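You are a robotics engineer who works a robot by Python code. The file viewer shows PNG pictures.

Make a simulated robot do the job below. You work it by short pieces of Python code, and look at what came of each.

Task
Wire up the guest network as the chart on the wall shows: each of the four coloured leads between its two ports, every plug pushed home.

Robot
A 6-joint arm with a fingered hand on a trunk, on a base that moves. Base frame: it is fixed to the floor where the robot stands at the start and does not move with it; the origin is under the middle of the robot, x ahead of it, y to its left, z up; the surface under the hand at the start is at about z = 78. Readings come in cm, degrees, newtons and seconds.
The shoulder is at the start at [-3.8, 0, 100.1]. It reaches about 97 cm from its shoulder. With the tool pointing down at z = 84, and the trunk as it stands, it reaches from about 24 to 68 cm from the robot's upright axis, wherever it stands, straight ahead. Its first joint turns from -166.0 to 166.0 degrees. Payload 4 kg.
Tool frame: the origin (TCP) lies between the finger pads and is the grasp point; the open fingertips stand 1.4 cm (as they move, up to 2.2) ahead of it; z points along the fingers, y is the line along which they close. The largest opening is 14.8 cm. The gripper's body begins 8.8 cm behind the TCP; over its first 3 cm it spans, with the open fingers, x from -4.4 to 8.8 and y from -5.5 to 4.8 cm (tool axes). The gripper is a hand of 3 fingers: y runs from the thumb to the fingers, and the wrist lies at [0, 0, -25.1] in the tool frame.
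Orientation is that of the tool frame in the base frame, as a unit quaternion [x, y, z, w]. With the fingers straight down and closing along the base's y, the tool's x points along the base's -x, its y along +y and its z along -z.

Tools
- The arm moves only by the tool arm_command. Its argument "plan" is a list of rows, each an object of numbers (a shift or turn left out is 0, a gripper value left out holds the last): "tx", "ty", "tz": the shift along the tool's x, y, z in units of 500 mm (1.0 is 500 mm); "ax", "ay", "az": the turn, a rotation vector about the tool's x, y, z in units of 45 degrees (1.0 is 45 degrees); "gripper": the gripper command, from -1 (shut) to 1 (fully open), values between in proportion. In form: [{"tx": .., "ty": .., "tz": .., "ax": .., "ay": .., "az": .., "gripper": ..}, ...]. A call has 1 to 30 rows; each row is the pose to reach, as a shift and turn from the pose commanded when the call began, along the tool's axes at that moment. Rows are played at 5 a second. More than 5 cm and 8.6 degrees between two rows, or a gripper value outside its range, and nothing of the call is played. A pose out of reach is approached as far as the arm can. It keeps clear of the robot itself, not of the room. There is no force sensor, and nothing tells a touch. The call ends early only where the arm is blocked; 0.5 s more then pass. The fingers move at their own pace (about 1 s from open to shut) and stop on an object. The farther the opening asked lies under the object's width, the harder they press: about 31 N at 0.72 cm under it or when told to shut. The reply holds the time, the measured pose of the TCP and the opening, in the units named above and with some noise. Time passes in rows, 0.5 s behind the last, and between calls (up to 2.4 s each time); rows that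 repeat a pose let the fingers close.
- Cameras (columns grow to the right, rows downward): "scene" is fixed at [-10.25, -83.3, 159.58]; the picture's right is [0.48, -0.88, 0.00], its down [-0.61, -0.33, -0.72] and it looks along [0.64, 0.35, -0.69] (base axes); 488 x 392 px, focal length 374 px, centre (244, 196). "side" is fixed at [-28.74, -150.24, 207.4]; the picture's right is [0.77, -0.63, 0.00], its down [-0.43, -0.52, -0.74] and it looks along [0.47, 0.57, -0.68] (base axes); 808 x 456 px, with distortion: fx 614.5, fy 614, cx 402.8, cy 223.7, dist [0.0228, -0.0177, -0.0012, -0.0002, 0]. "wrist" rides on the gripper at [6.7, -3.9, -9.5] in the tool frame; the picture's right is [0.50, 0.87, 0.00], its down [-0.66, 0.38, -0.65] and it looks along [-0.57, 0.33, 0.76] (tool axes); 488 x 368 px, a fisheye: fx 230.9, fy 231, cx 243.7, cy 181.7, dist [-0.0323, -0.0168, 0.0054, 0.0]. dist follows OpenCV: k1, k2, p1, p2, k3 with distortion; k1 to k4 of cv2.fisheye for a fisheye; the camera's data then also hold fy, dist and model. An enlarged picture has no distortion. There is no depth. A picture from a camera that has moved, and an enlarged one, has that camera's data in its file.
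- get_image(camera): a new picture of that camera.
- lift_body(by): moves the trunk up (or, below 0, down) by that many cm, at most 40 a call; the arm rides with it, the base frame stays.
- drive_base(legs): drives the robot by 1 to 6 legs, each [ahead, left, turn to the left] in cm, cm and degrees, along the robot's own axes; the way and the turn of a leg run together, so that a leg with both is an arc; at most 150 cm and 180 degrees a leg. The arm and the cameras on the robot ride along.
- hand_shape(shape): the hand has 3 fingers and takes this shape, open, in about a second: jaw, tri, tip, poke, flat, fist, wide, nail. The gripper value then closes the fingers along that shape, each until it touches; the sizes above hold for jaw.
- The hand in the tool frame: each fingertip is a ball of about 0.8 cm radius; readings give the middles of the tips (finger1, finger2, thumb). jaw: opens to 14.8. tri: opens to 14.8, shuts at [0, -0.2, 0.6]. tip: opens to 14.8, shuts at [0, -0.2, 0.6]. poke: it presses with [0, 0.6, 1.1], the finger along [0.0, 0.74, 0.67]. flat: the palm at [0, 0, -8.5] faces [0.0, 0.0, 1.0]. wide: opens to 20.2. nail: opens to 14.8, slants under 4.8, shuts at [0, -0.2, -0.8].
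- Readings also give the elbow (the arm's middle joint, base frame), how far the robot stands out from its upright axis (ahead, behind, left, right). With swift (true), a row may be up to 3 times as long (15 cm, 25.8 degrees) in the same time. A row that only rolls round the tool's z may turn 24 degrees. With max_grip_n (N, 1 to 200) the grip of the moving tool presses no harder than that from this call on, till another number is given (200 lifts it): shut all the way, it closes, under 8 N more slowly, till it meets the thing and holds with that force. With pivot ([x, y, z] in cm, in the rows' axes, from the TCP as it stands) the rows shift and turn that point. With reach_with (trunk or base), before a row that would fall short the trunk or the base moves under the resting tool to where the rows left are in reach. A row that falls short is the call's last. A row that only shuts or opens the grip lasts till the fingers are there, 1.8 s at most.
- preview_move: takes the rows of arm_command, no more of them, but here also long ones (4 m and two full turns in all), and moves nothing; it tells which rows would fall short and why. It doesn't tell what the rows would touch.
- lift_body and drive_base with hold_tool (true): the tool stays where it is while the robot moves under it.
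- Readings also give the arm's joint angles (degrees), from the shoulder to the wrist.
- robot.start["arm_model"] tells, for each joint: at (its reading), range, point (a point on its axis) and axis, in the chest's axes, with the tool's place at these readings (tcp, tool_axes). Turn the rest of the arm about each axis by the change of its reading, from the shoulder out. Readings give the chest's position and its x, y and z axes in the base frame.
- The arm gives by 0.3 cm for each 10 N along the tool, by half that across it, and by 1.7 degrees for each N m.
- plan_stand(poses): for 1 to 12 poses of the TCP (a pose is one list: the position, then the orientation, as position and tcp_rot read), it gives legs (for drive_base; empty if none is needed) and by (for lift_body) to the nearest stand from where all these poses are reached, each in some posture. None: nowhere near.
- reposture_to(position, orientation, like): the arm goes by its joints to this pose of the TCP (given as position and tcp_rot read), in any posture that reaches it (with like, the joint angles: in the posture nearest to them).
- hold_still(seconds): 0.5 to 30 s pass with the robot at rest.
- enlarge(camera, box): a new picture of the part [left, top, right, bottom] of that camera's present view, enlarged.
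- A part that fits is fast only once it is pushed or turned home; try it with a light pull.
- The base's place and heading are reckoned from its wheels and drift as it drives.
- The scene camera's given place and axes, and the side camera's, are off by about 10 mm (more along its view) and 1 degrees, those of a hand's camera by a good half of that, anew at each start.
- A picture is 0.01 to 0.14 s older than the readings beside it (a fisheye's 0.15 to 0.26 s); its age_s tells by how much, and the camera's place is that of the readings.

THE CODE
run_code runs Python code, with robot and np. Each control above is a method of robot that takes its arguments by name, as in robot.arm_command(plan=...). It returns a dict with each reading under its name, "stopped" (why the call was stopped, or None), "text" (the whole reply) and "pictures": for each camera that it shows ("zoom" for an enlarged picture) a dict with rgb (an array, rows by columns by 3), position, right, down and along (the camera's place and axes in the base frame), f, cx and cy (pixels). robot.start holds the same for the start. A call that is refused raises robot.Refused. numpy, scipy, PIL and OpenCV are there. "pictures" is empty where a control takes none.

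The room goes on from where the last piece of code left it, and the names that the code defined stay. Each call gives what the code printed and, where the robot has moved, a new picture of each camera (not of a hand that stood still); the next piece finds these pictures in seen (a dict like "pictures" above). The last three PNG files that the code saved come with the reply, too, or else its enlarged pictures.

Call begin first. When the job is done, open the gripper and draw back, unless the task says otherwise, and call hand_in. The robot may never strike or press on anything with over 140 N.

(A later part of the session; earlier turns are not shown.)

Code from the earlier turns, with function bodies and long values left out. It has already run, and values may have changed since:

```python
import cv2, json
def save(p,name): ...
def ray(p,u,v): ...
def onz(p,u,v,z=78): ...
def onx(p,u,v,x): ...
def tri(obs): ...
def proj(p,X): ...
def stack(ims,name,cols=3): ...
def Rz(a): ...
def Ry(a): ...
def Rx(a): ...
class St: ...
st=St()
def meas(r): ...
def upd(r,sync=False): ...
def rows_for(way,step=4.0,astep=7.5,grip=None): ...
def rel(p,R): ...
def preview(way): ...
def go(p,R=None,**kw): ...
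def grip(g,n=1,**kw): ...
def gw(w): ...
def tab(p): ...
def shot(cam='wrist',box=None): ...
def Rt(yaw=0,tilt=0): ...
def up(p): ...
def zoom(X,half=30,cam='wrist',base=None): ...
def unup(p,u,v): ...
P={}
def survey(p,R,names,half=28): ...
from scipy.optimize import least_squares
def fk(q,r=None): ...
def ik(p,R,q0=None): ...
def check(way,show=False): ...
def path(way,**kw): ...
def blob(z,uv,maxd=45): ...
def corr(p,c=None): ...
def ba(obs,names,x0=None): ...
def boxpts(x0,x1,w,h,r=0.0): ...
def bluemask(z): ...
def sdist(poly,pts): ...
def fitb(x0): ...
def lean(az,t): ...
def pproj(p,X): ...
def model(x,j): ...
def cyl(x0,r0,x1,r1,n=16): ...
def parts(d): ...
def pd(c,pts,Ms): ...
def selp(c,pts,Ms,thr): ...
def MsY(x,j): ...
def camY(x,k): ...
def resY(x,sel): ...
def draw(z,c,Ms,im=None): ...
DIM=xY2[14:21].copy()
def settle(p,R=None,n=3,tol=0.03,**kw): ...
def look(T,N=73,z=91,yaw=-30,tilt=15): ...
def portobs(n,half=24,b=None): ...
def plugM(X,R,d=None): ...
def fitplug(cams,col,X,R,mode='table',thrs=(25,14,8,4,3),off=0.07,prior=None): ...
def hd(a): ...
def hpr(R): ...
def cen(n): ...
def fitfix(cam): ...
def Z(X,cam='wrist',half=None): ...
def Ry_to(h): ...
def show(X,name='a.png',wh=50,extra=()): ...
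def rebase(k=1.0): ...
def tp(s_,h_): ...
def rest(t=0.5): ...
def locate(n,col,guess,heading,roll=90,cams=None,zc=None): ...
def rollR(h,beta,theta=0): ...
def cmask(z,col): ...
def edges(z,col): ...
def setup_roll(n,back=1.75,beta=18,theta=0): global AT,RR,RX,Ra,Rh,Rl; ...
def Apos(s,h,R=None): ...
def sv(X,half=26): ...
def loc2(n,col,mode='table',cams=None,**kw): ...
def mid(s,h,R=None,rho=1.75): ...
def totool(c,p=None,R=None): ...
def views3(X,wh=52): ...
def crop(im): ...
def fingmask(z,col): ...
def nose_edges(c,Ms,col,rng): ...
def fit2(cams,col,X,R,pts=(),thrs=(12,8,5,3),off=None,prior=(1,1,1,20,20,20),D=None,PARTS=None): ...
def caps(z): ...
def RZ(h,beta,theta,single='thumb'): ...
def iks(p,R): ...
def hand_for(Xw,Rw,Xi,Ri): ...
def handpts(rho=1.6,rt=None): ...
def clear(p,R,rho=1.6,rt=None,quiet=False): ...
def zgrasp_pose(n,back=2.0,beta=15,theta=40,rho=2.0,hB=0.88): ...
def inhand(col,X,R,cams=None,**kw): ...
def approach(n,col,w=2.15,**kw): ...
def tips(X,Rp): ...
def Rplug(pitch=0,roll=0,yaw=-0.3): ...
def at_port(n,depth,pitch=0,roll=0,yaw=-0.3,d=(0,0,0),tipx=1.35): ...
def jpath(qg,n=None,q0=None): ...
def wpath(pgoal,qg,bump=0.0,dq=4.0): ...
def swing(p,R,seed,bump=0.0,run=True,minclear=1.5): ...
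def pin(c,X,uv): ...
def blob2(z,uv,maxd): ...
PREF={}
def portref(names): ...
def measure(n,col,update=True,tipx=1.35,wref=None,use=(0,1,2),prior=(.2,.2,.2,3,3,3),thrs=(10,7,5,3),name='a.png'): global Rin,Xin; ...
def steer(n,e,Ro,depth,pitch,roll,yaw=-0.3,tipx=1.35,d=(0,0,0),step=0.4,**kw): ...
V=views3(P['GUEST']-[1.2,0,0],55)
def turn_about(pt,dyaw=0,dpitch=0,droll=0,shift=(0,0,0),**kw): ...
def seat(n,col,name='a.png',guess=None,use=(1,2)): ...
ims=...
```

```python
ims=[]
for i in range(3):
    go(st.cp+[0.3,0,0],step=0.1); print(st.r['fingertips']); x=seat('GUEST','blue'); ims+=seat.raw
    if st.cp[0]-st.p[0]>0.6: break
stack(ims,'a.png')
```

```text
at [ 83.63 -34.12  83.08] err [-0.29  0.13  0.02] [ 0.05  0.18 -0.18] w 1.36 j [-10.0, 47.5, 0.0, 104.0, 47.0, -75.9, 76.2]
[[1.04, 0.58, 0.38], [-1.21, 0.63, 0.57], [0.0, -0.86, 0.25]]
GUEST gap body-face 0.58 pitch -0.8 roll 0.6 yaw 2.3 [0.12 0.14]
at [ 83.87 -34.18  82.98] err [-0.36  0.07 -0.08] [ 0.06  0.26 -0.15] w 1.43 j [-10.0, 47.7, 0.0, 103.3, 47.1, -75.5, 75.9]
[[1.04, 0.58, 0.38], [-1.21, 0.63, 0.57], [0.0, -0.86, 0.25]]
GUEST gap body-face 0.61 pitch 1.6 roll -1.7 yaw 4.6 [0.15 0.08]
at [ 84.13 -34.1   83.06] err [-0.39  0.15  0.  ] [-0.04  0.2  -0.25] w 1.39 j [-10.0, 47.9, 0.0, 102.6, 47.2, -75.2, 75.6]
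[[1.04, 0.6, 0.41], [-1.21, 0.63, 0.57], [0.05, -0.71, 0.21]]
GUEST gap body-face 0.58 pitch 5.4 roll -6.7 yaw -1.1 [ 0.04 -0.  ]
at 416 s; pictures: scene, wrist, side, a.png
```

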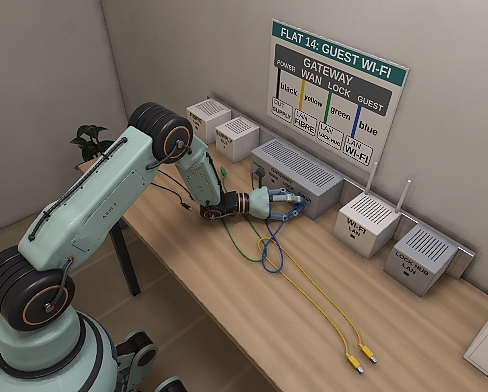

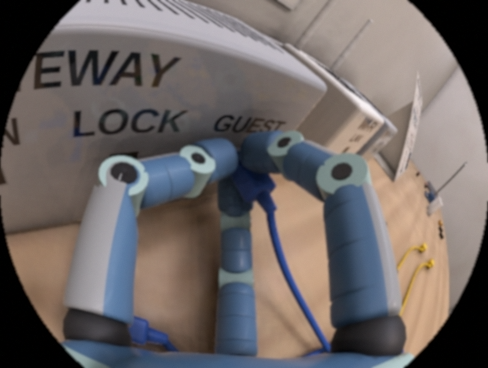

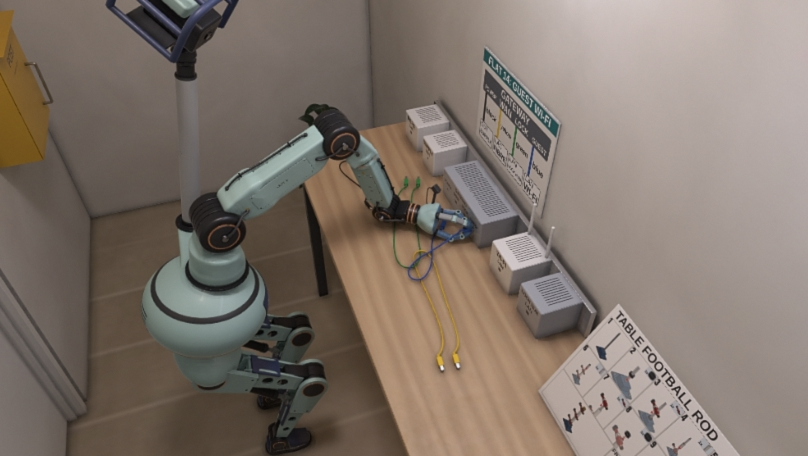

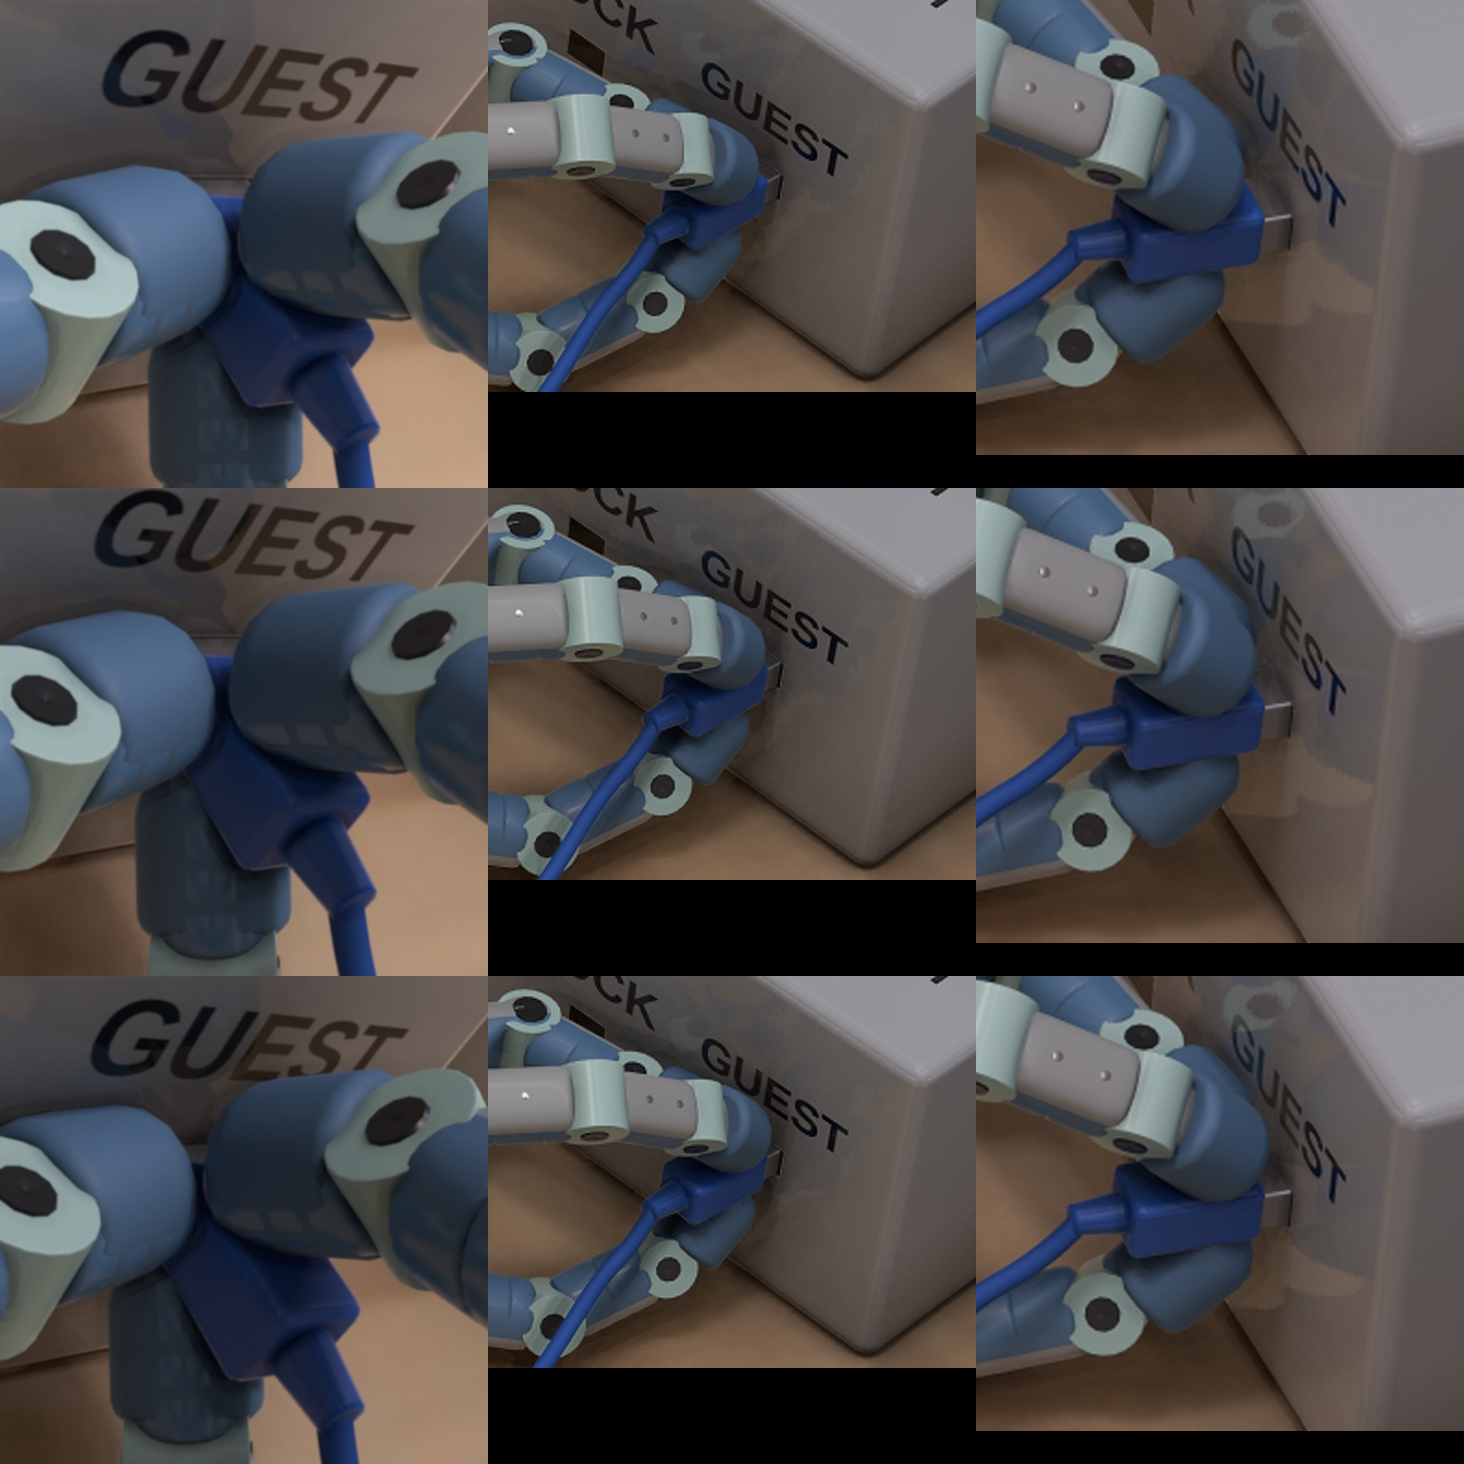

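```python
go(st.cp+[-0.45,0,0],step=0.15)
ctr=st.cp+st.cR@[0,0.3,0.6]
turn_about(ctr,0,3,0)
grip(gw(1.9),3); x=seat('GUEST','blue'); ims=list(seat.raw)
turn_about(ctr,0,6,0,shift=(-1.2,0,0.05),step=0.3,astep=2); grip(gw(2.8),3); x=seat('GUEST','blue'); ims+=seat.raw
clear(st.p,st.R,2.2); print(st.r['joint angles'])
stack(ims,'a.png')
```

```text
at [ 84.01 -34.16  82.89] err [-0.06  0.09 -0.17] [0.16 0.33 0.11] w 1.33 j [-9.9, 47.7, 0.0, 103.1, 46.9, -75.3, 75.9]
at [ 83.98 -34.19  82.89] err [-0.1   0.06 -0.19] [-0.14 -0.25 -0.02] w 1.34 j [-9.9, 46.5, 0.0, 103.6, 47.6, -72.9, 73.5]
grip 1.84 [[1.27, 0.61, 0.42], [-1.34, 0.71, 0.53], [0.1, -0.92, 0.2]] None
GUEST gap body-face 0.57 pitch 3.3 roll -8.6 yaw 0.8 [0.02 0.  ]
at [ 83.13 -34.23  82.97] err [ 0.25  0.02 -0.19] [0.21 0.19 0.18] w 1.8 j [-9.9, 43.0, 0.0, 106.4, 49.7, -67.6, 68.8]
grip 2.74 [[1.94, 1.13, 0.64], [-1.89, 1.04, 0.51], [0.06, -2.03, 0.55]] None
GUEST gap body-face 0.53 pitch 1.1 roll 1.7 yaw -2.2 [0.03 0.08]
table: [('f2pip', np.float64(0.57)), ('f2mid', np.float64(1.03)), ('f2dip', np.float64(1.15)), ('f2lobe', np.float64(1.96))] boxes: [('thtip', np.float64(0.04)), ('thdip', np.float64(0.34)), ('thmid', np.float64(1.24))]
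[-9.9, 42.9, 0.0, 106.5, 49.7, -67.6, 68.8]
at 422 s; pictures: scene, wrist, side, a.png
```

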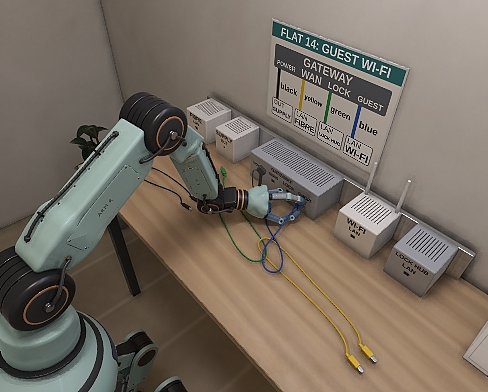

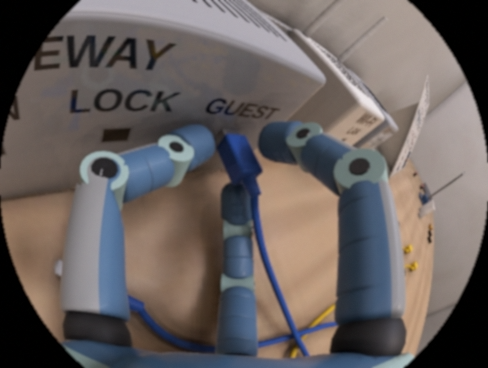

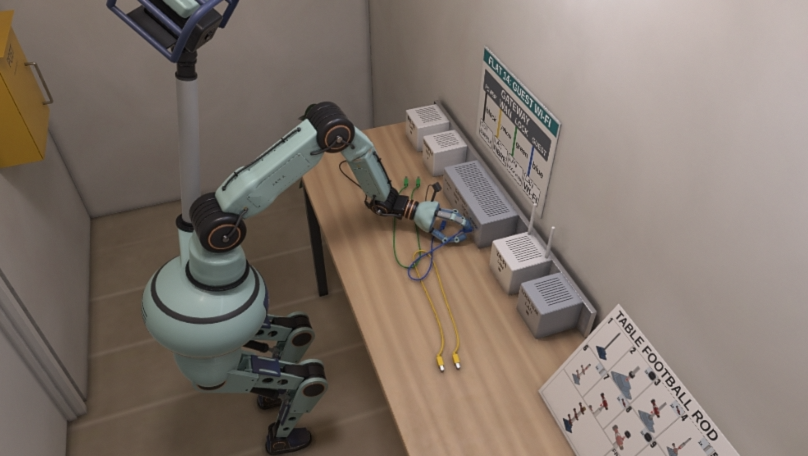

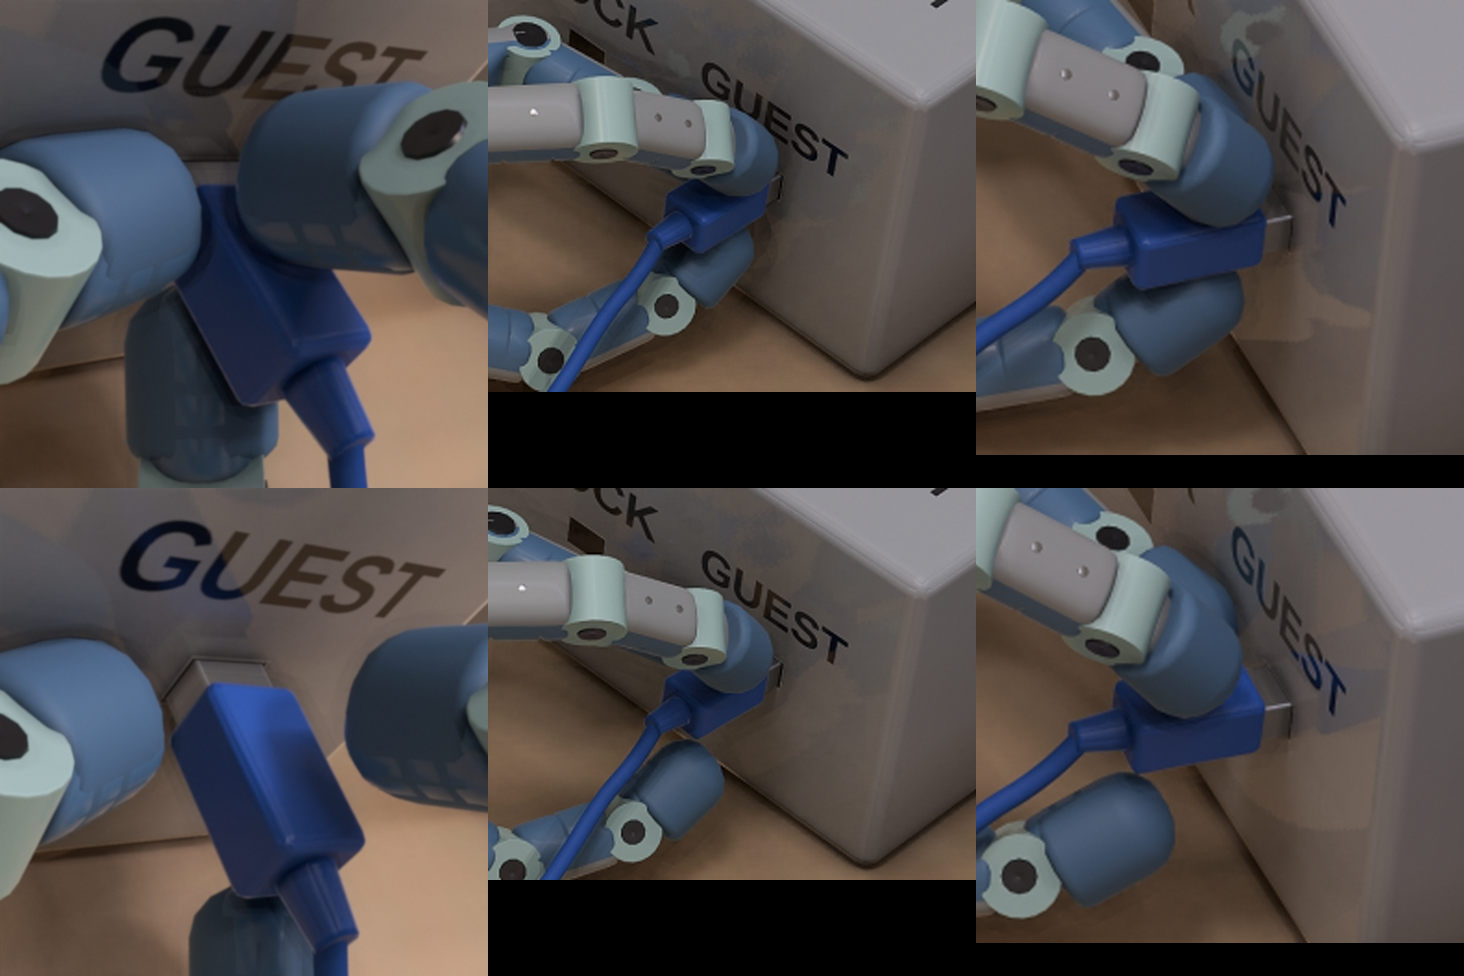

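```python
def rear_pose(n,gap,back=0.75,beta=-30,theta=78,L=2.5):
    R=RZ(-0.3,beta,theta); c_=P[n]+[-(gap+L+back),0,0]
    return c_-R@[0,0,0.6],R
p,R=rear_pose('GUEST',0.55,back=1.0); clear(p,R,2.2)
print(check([(p,R)]))
go(p,R,step=0.4,astep=4); rest()
x=seat('GUEST','blue')
```

```text
table: [('f2pip', np.float64(0.16)), ('f2mid', np.float64(0.66)), ('f2dip', np.float64(0.83)), ('f2lobe', np.float64(1.58))] boxes: [('thtip', np.float64(2.7)), ('f2tip', np.float64(3.39)), ('f1tip', np.float64(3.39))]
(True, array([  5.89,  39.39,   0.  , 120.3 ,  -0.71, -70.59, 150.73]), np.float64(62.155360573829945))
at [ 80.97 -35.12  82.86] err [-0.04  0.02 -0.08] [ 0.02  0.37 -0.15] w 2.81 j [6.0, 39.3, 0.0, 120.2, -0.7, -70.0, 150.7]
rest [ 80.96 -35.11  82.88] fk [ 81.05 -35.28  82.85] cmd [ 81.   -35.14  82.94]
GUEST gap body-face 0.49 pitch -0.4 roll -6.8 yaw -4.7 [0.   0.06]
at 426 s; pictures: scene, wrist, side, a.png
```

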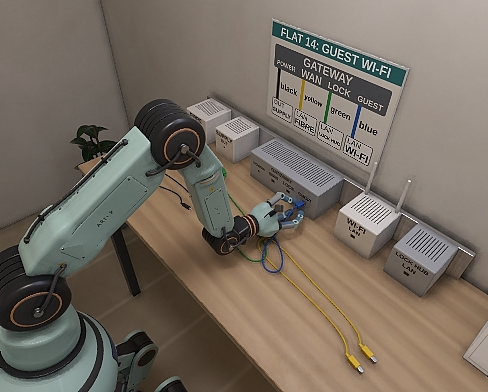

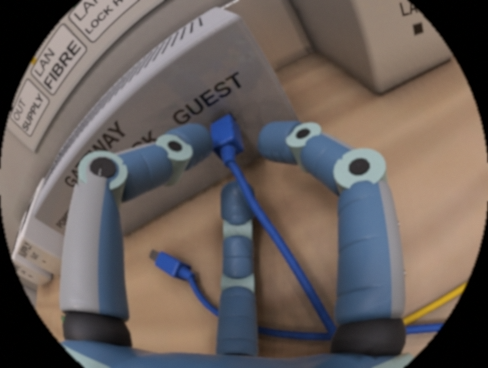

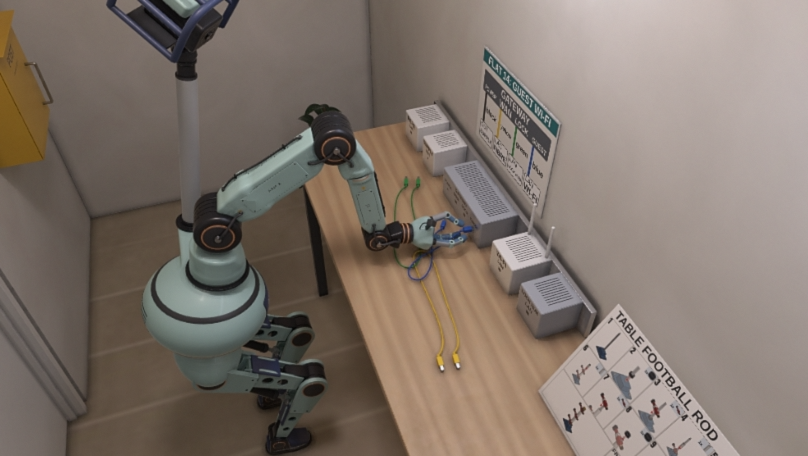

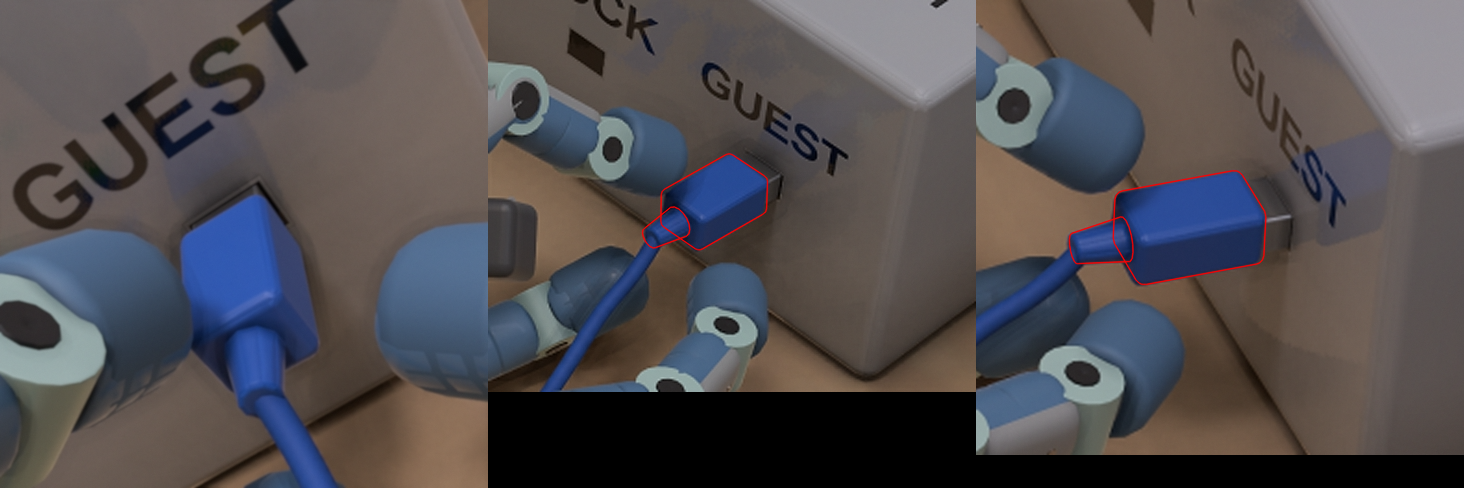

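```python
grip(gw(1.2),3,max_grip_n=10); grip(-1,1); rest(); x=seat('GUEST','blue'); ims=list(seat.raw)
for i in range(3):
    go(st.cp+[0.35,0,0],step=0.1); print(st.r['fingertips']); x=seat('GUEST','blue'); ims+=seat.raw
    if st.cp[0]-st.p[0]>0.8: break
stack(ims,'a.png')
```

```text
grip 1.3 [[0.84, 0.43, 0.36], [-0.91, 0.56, 0.28], [0.08, -1.22, 0.4]] None
grip 1.14 [[0.82, 0.42, 0.42], [-0.86, 0.5, 0.34], [0.01, -1.05, 0.5]] None
rest [ 81.05 -35.08  82.83] fk [ 81.06 -35.18  83.  ] cmd [ 81.   -35.14  82.94]
GUEST gap body-face 0.53 pitch -1.1 roll -7.0 yaw -2.4 [-0.01  0.02]
at [ 81.02 -35.13  82.88] err [-0.33  0.01 -0.06] [0.08 0.31 0.12] w 1.13 j [6.0, 39.2, 0.0, 120.0, -1.0, -69.9, 150.8]
[[0.82, 0.42, 0.42], [-0.86, 0.5, 0.34], [0.01, -1.05, 0.5]]
GUEST gap body-face 0.51 pitch -0.2 roll -7.1 yaw -2.3 [-0.    0.02]
at [ 81.17 -35.03  83.14] err [-0.54  0.11  0.2 ] [0.08 0.31 0.12] w 1.15 j [6.1, 39.3, 0.0, 119.7, -1.1, -69.6, 150.8]
[[0.87, 0.32, 0.33], [-0.86, 0.5, 0.34], [0.01, -1.05, 0.5]]
GUEST gap body-face 0.43 pitch 0.3 roll -6.7 yaw -1.6 [-0.01  0.03]
at [ 81.66 -35.19  83.03] err [-0.4  -0.05  0.09] [0.13 0.26 0.06] w 1.2 j [6.0, 39.4, 0.0, 119.0, -1.0, -69.0, 150.8]
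[[0.87, 0.32, 0.33], [-0.86, 0.5, 0.34], [-0.05, -1.17, 0.38]]
GUEST gap body-face 0.05 pitch 1.7 roll -6.3 yaw -1.2 [-0.01  0.06]
at 432 s; pictures: scene, wrist, side, a.png
```

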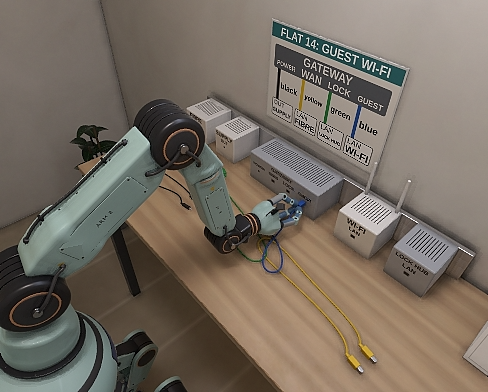

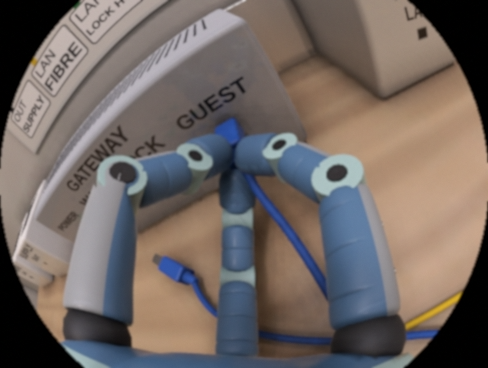

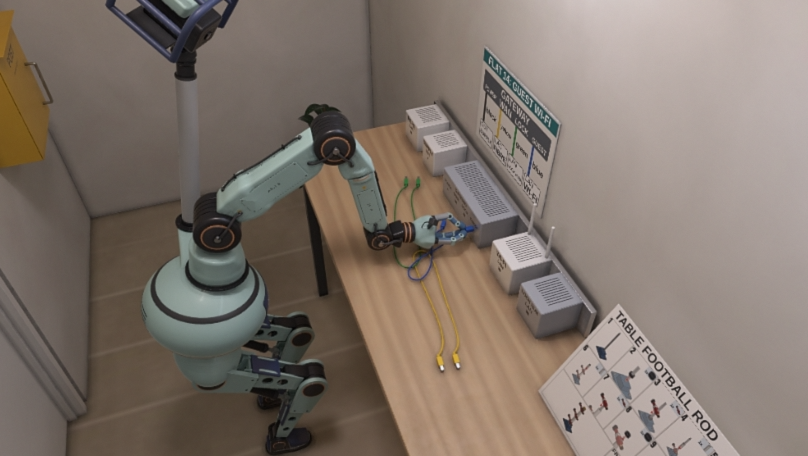

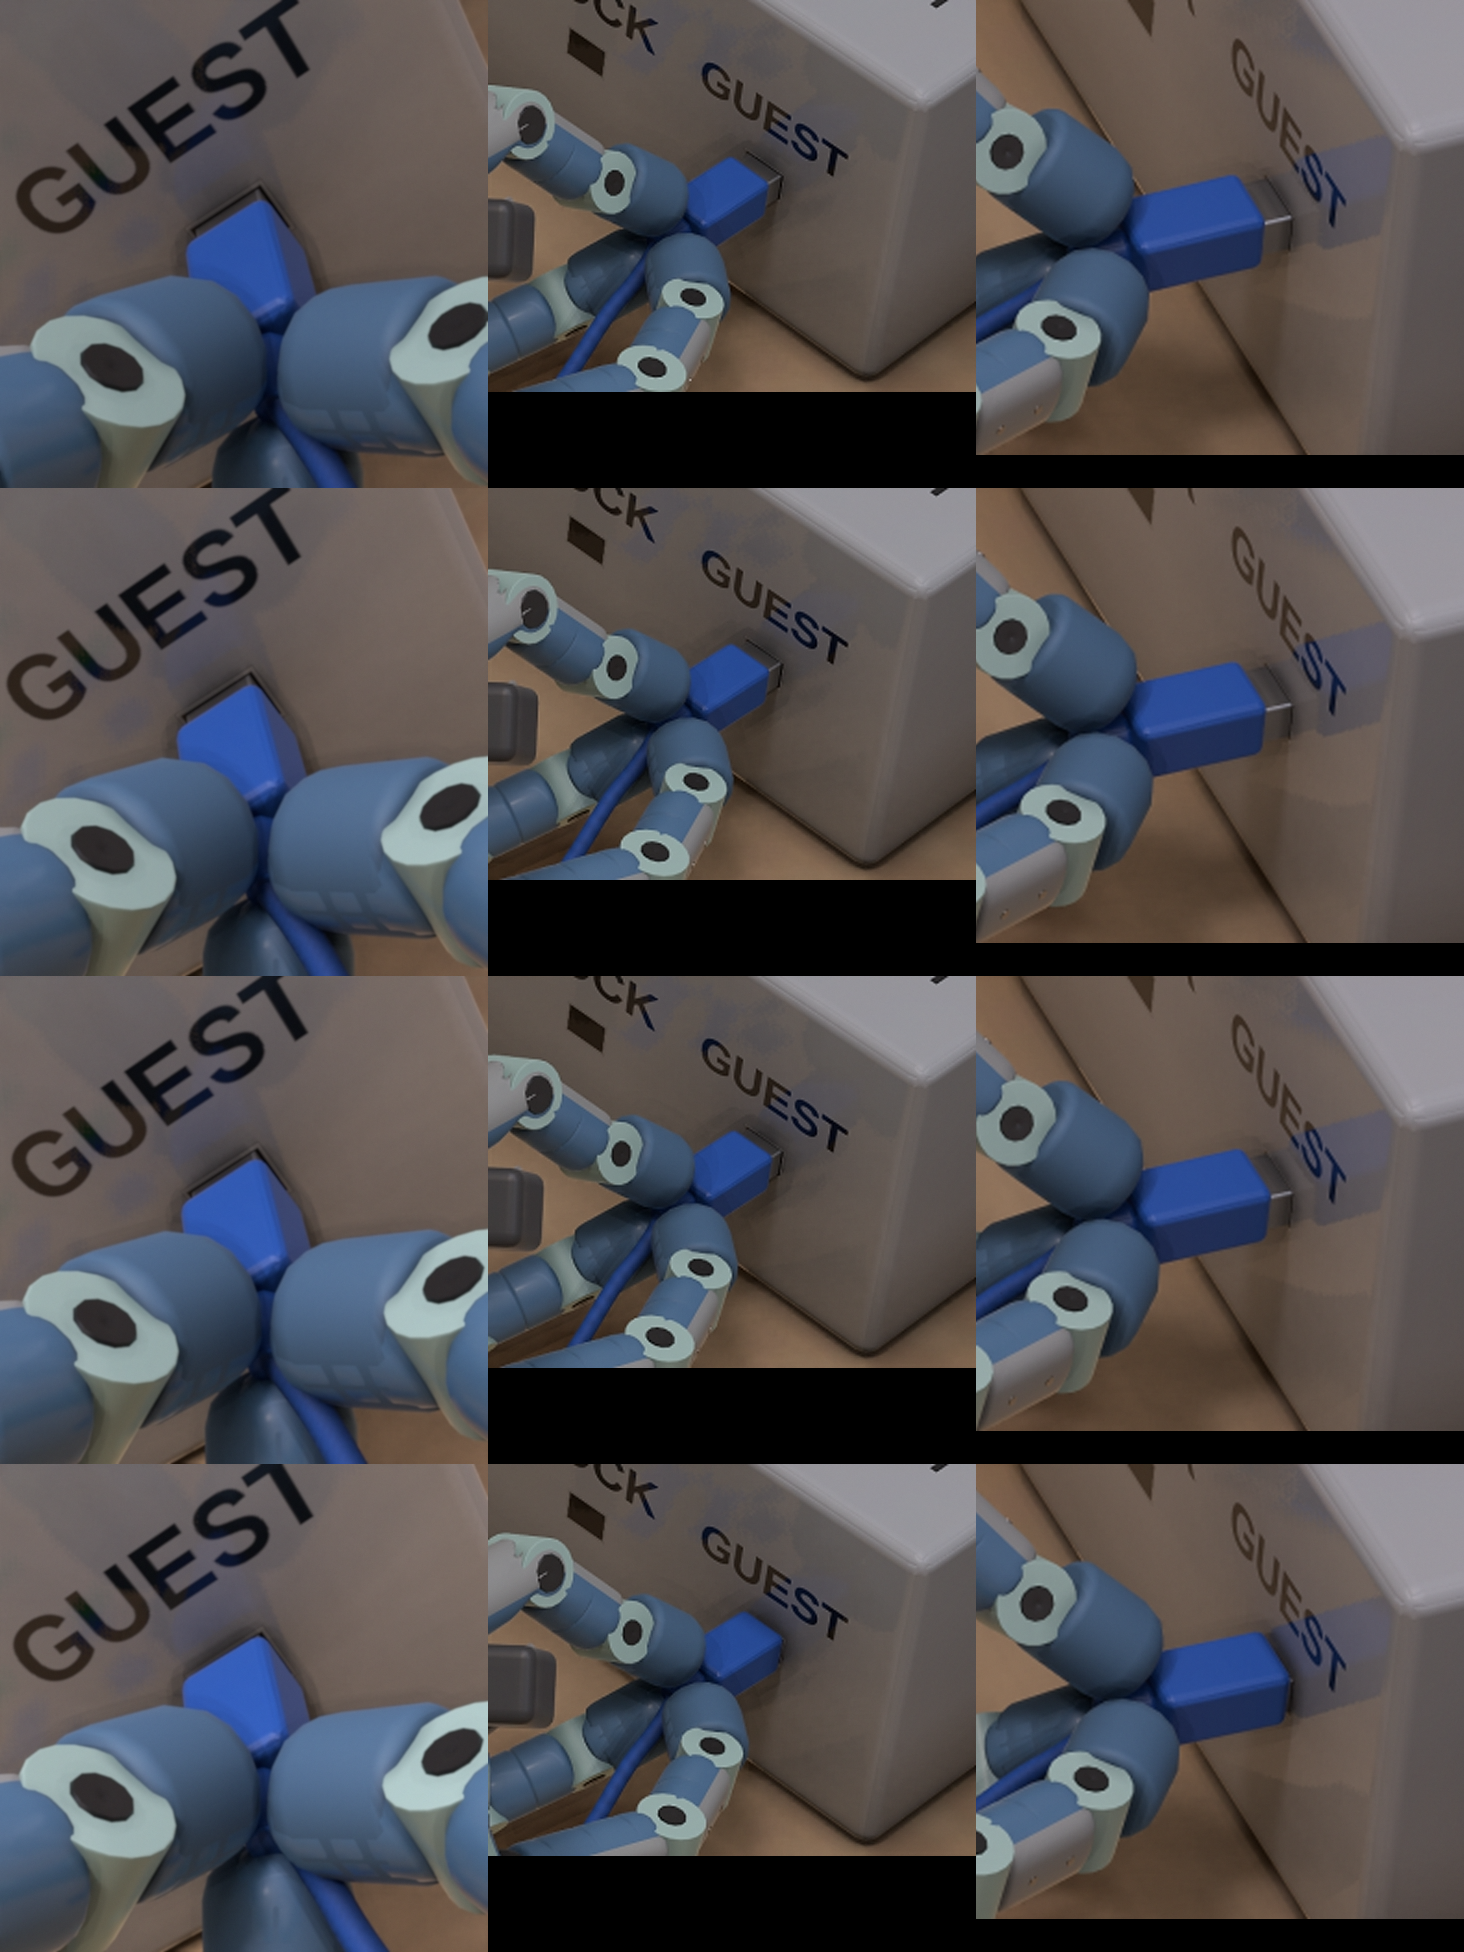

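```python
ims=[]
for i in range(2):
    go(st.cp+[0.25,0,0],step=0.1); x=seat('GUEST','blue')
ims+=seat.raw
go(st.cp+[-(st.cp[0]-st.p[0]),0,0],step=0.2); grip(-1,1,max_grip_n=5); x=seat('GUEST','blue')
go(st.cp+[-0.3,0,0],step=0.1); x=seat('GUEST','blue'); print(st.r['fingertips']); ims+=seat.raw
go(st.cp+[0.2,0,0],step=0.1)
grip(gw(2.6),3); x=seat('GUEST','blue'); ims+=seat.raw
stack(ims,'a.png')
```

```text
at [ 81.66 -35.2   83.  ] err [-0.65 -0.06  0.06] [0.13 0.26 0.06] w 1.2 j [6.1, 39.5, 0.0, 118.8, -1.1, -69.0, 150.8]
GUEST gap body-face -0.02 pitch 2.0 roll -6.7 yaw 0.0 [0.   0.02]
at [ 81.8  -35.07  82.96] err [-0.75  0.07  0.02] [0.13 0.26 0.06] w 1.23 j [6.0, 39.6, 0.0, 118.6, -1.0, -68.8, 150.8]
GUEST gap body-face -0.04 pitch 1.2 roll -7.6 yaw 0.1 [0.   0.02]
at [ 81.65 -35.16  82.77] err [-0.16 -0.02 -0.17] [0.13 0.26 0.06] w 1.17 j [6.0, 39.5, 0.0, 119.0, -0.9, -69.2, 150.8]
grip 1.05 [[0.88, 0.55, 0.35], [-0.77, 0.62, 0.41], [0.06, -1.08, 0.55]] None
GUEST gap body-face -0.04 pitch 0.7 roll -7.7 yaw 0.6 [-0.    0.01]
at [ 81.52 -35.25  82.89] err [ 0.01 -0.11 -0.05] [-0.06  0.31  0.11] w 1.01 j [6.1, 39.4, 0.0, 119.2, -0.9, -69.2, 150.7]
GUEST gap body-face -0.04 pitch 0.7 roll -7.6 yaw 0.6 [-0.    0.01]
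[[0.88, 0.55, 0.35], [-0.89, 0.54, 0.41], [0.06, -1.08, 0.55]]
at [ 81.55 -35.24  82.9 ] err [-0.16 -0.1  -0.04] [-0.06  0.31  0.11] w 1.02 j [6.0, 39.5, 0.0, 119.1, -0.8, -69.1, 150.7]
grip 2.62 [[1.87, 0.98, 0.66], [-1.87, 1.07, 0.7], [0.04, -2.09, 0.61]] None
GUEST gap body-face -0.04 pitch 0.3 roll -7.6 yaw 0.6 [-0.    0.01]
at 437 s; pictures: scene, wrist, side, a.png
```

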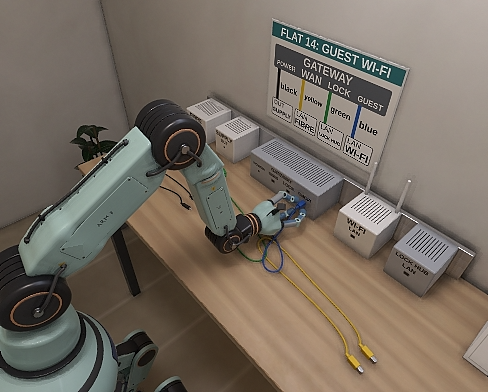

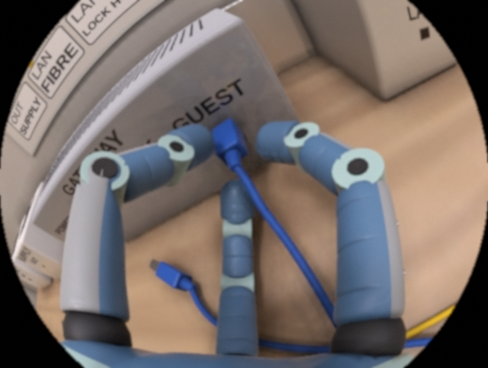

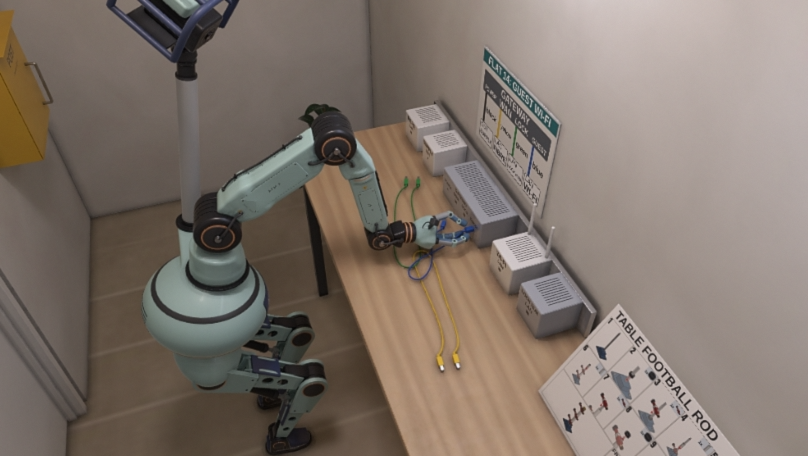

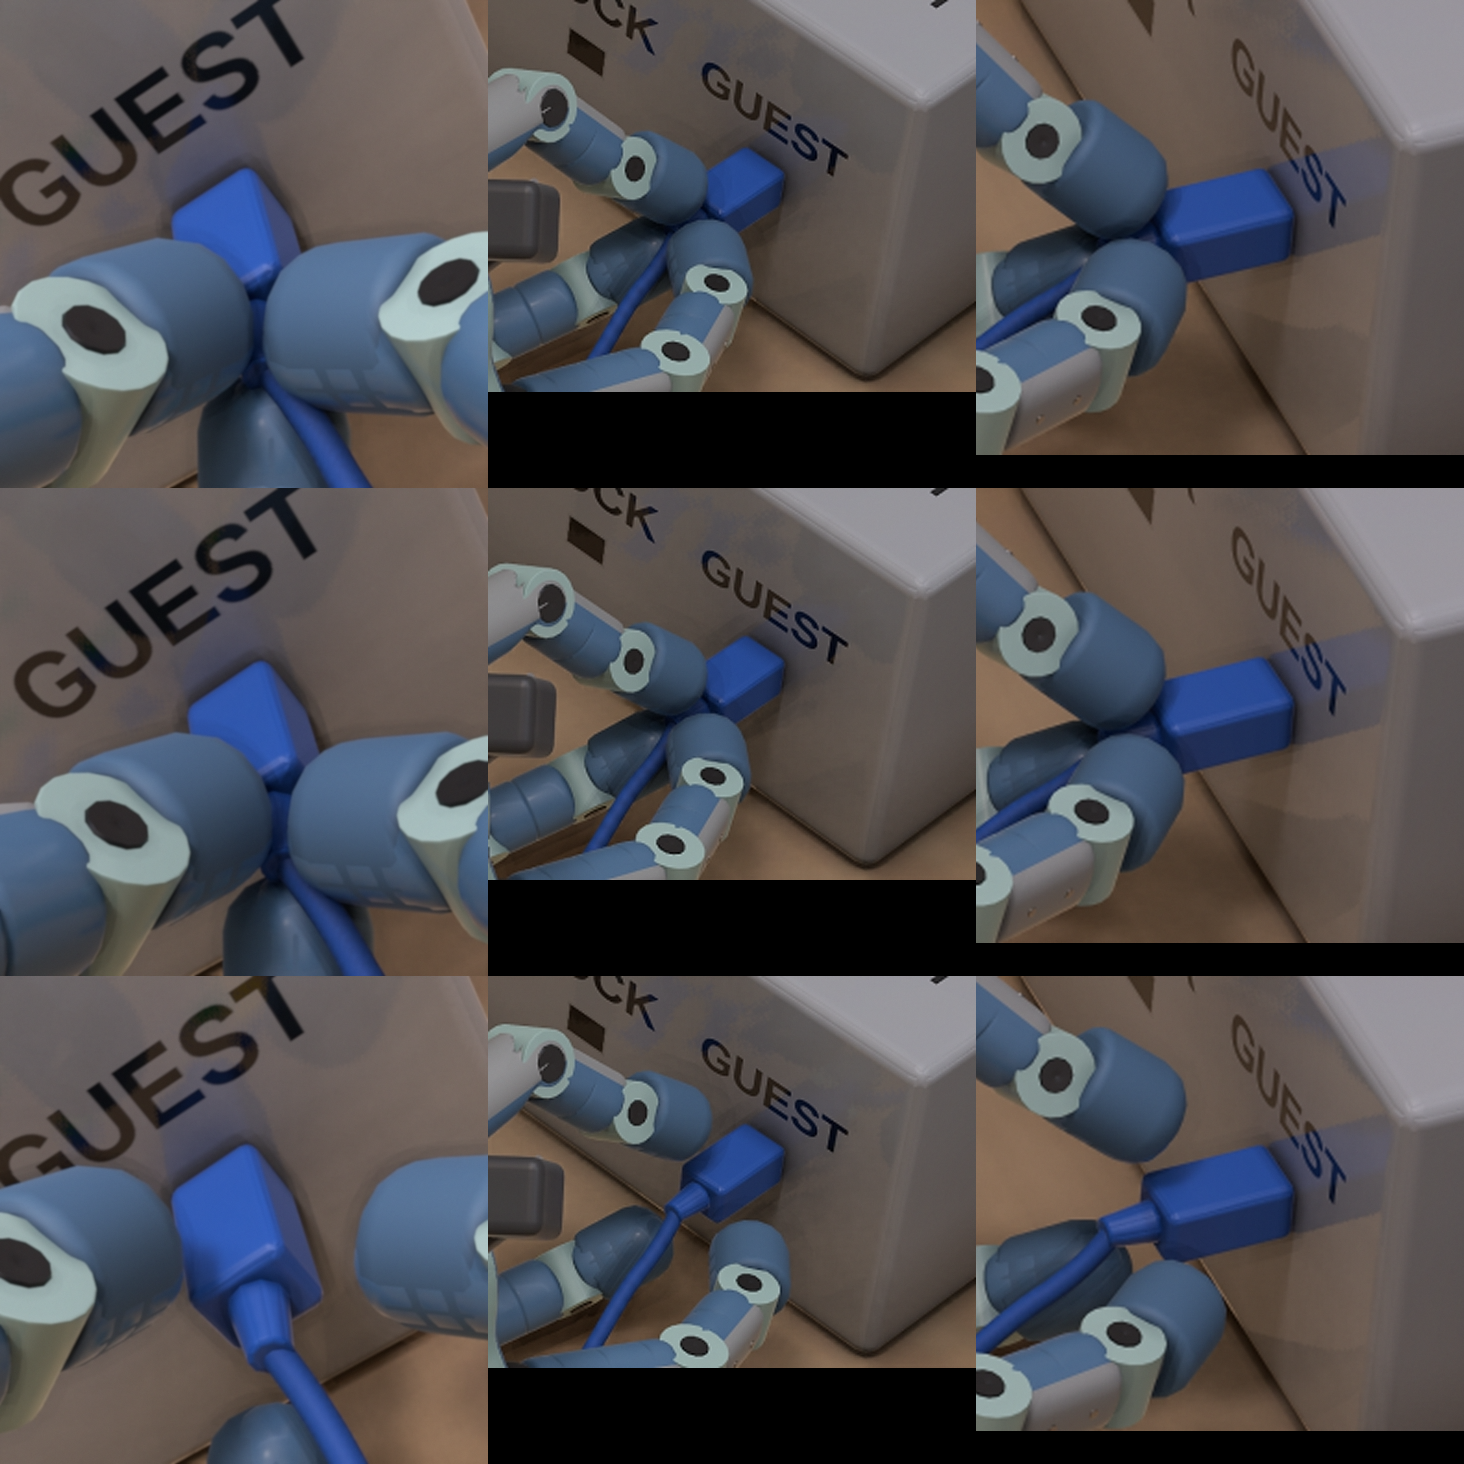

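```python
def retreat():
    up_=-st.cR[:,1]
    path([(st.cp+[-1.5,0,0]+up_*1.5,st.cR),(st.cp+[-3,0,0]+up_*4.5,st.cR),(st.cp+[-5,0,5]+up_*4.5,st.cR)],step=0.8)
retreat()
x=seat('GUEST','blue',None)
z1=Z([76,-33,79],'scene',60); z2=Z([76,-33,79],'side',80)
stack([z1['rgb'],z2['rgb']],'a.png')
```

```text
at [ 77.66 -32.89  91.85] err [0.01 0.06 0.1 ] [-0.17  0.26  0.02] w 2.6 j [3.5, 23.1, 0.0, 130.2, 2.0, -63.8, 149.5]
GUEST gap body-face -0.03 pitch 0.1 roll -6.3 yaw 0.3 [-0.02  0.02]
at 441 s; pictures: scene, wrist, side, a.png
```

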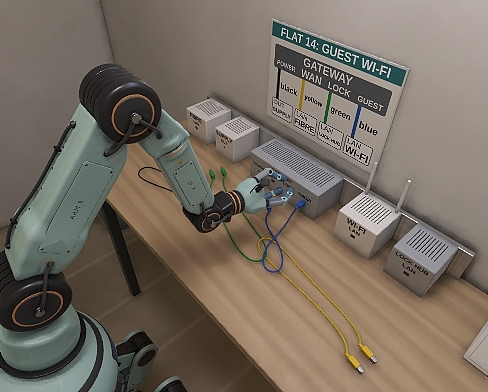

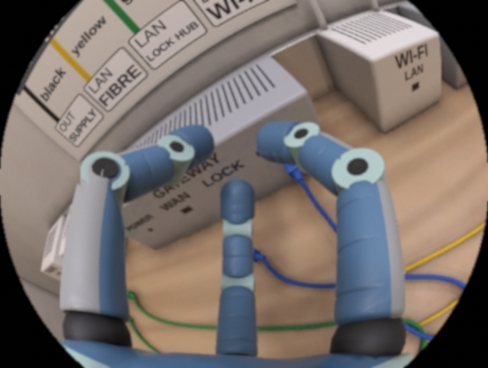

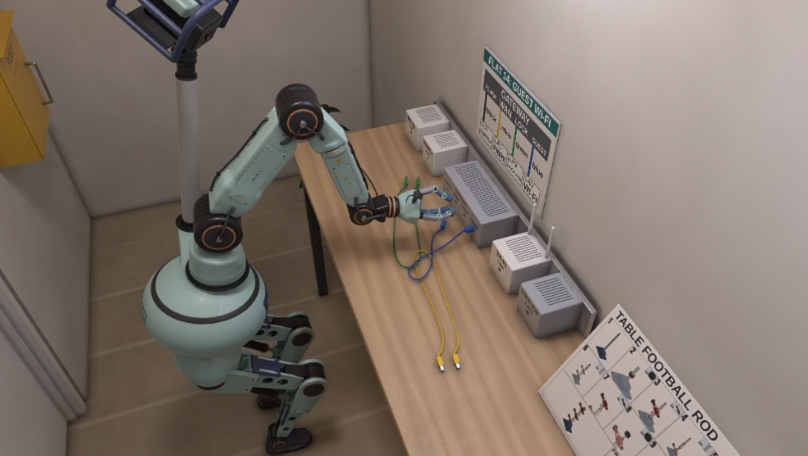

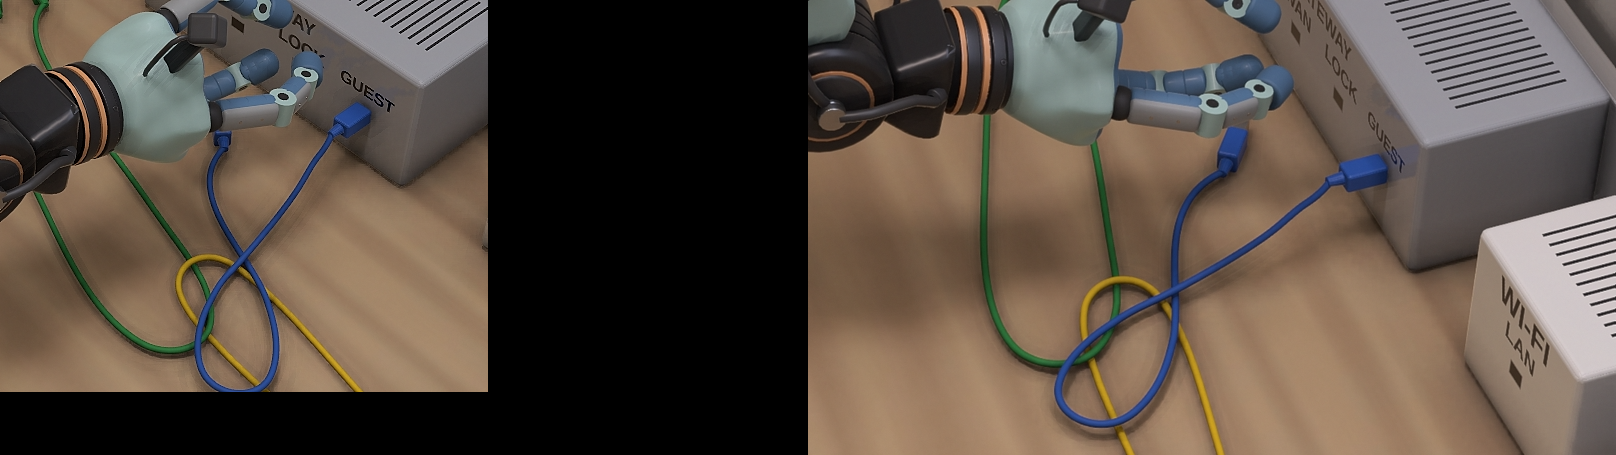

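```python
swing([68,-40,92],Rt(-190,0),[10,15,0,100,0,55,100],bump=3); grip(1); rest()
b=corr(shot()); z=Z([70,-40,78.6],'wrist',95)
def topview(cs,N0,N1,T0,T1,z=78.6,s=24):
    """rectify a pinhole picture onto the table plane: up = toward the wall, left = +T"""
    Ns=np.arange(N1,N0,-1/s); Ts=np.arange(T1,T0,-1/s); NN,TT=np.meshgrid(Ns,Ts,indexing='ij'); X=np.stack([NN.ravel(),TT.ravel(),np.full(NN.size,z)],1)
    uv=proj(cs,X).astype(np.float32).reshape(*NN.shape,2); im=cv2.remap(cs['rgb'],uv[...,0],uv[...,1],cv2.INTER_CUBIC)
    for n_ in range(int(np.ceil(N0/5))*5,int(N1)+1,5):
        y=int((N1-n_)*s); cv2.line(im,(0,y),(im.shape[1],y),(255,255,255),1); cv2.putText(im,str(n_),(2,y-3),0,.45,(255,255,255),1)
    for t_ in range(int(np.ceil(T0/5))*5,int(T1)+1,5):
        x_=int((T1-t_)*s); cv2.line(im,(x_,0),(x_,im.shape[0]),(255,255,255),1); cv2.putText(im,str(t_),(x_+2,12),0,.45,(255,255,255),1)
    return im
stack([topview(z,58,86,-56,-22),topview(Z([70,-40,78.6],'side',90),58,86,-56,-22)],'a.png')
```

```text
goal [13.96 18.03  0.   90.74  3.13 60.28 83.69] min clear [9.62 7.3 ] n 32 j3 max 130.8036159458171
at [ 68.08 -40.03  92.11] err [ 0.08 -0.03  0.11] [ 0.36 -0.2   0.04] w 2.6 j [14.2, 18.1, 0.0, 90.6, 3.5, 60.3, 83.2]
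grip 14.77 [[7.1, 4.07, 0.54], [-7.16, 4.13, 0.62], [0.04, -8.18, 0.59]] None
rest [ 68.07 -40.    92.12] fk [ 68.07 -40.14  92.17] cmd [ 68. -40.  92.]
at 450 s; pictures: scene, wrist, side, a.png
```

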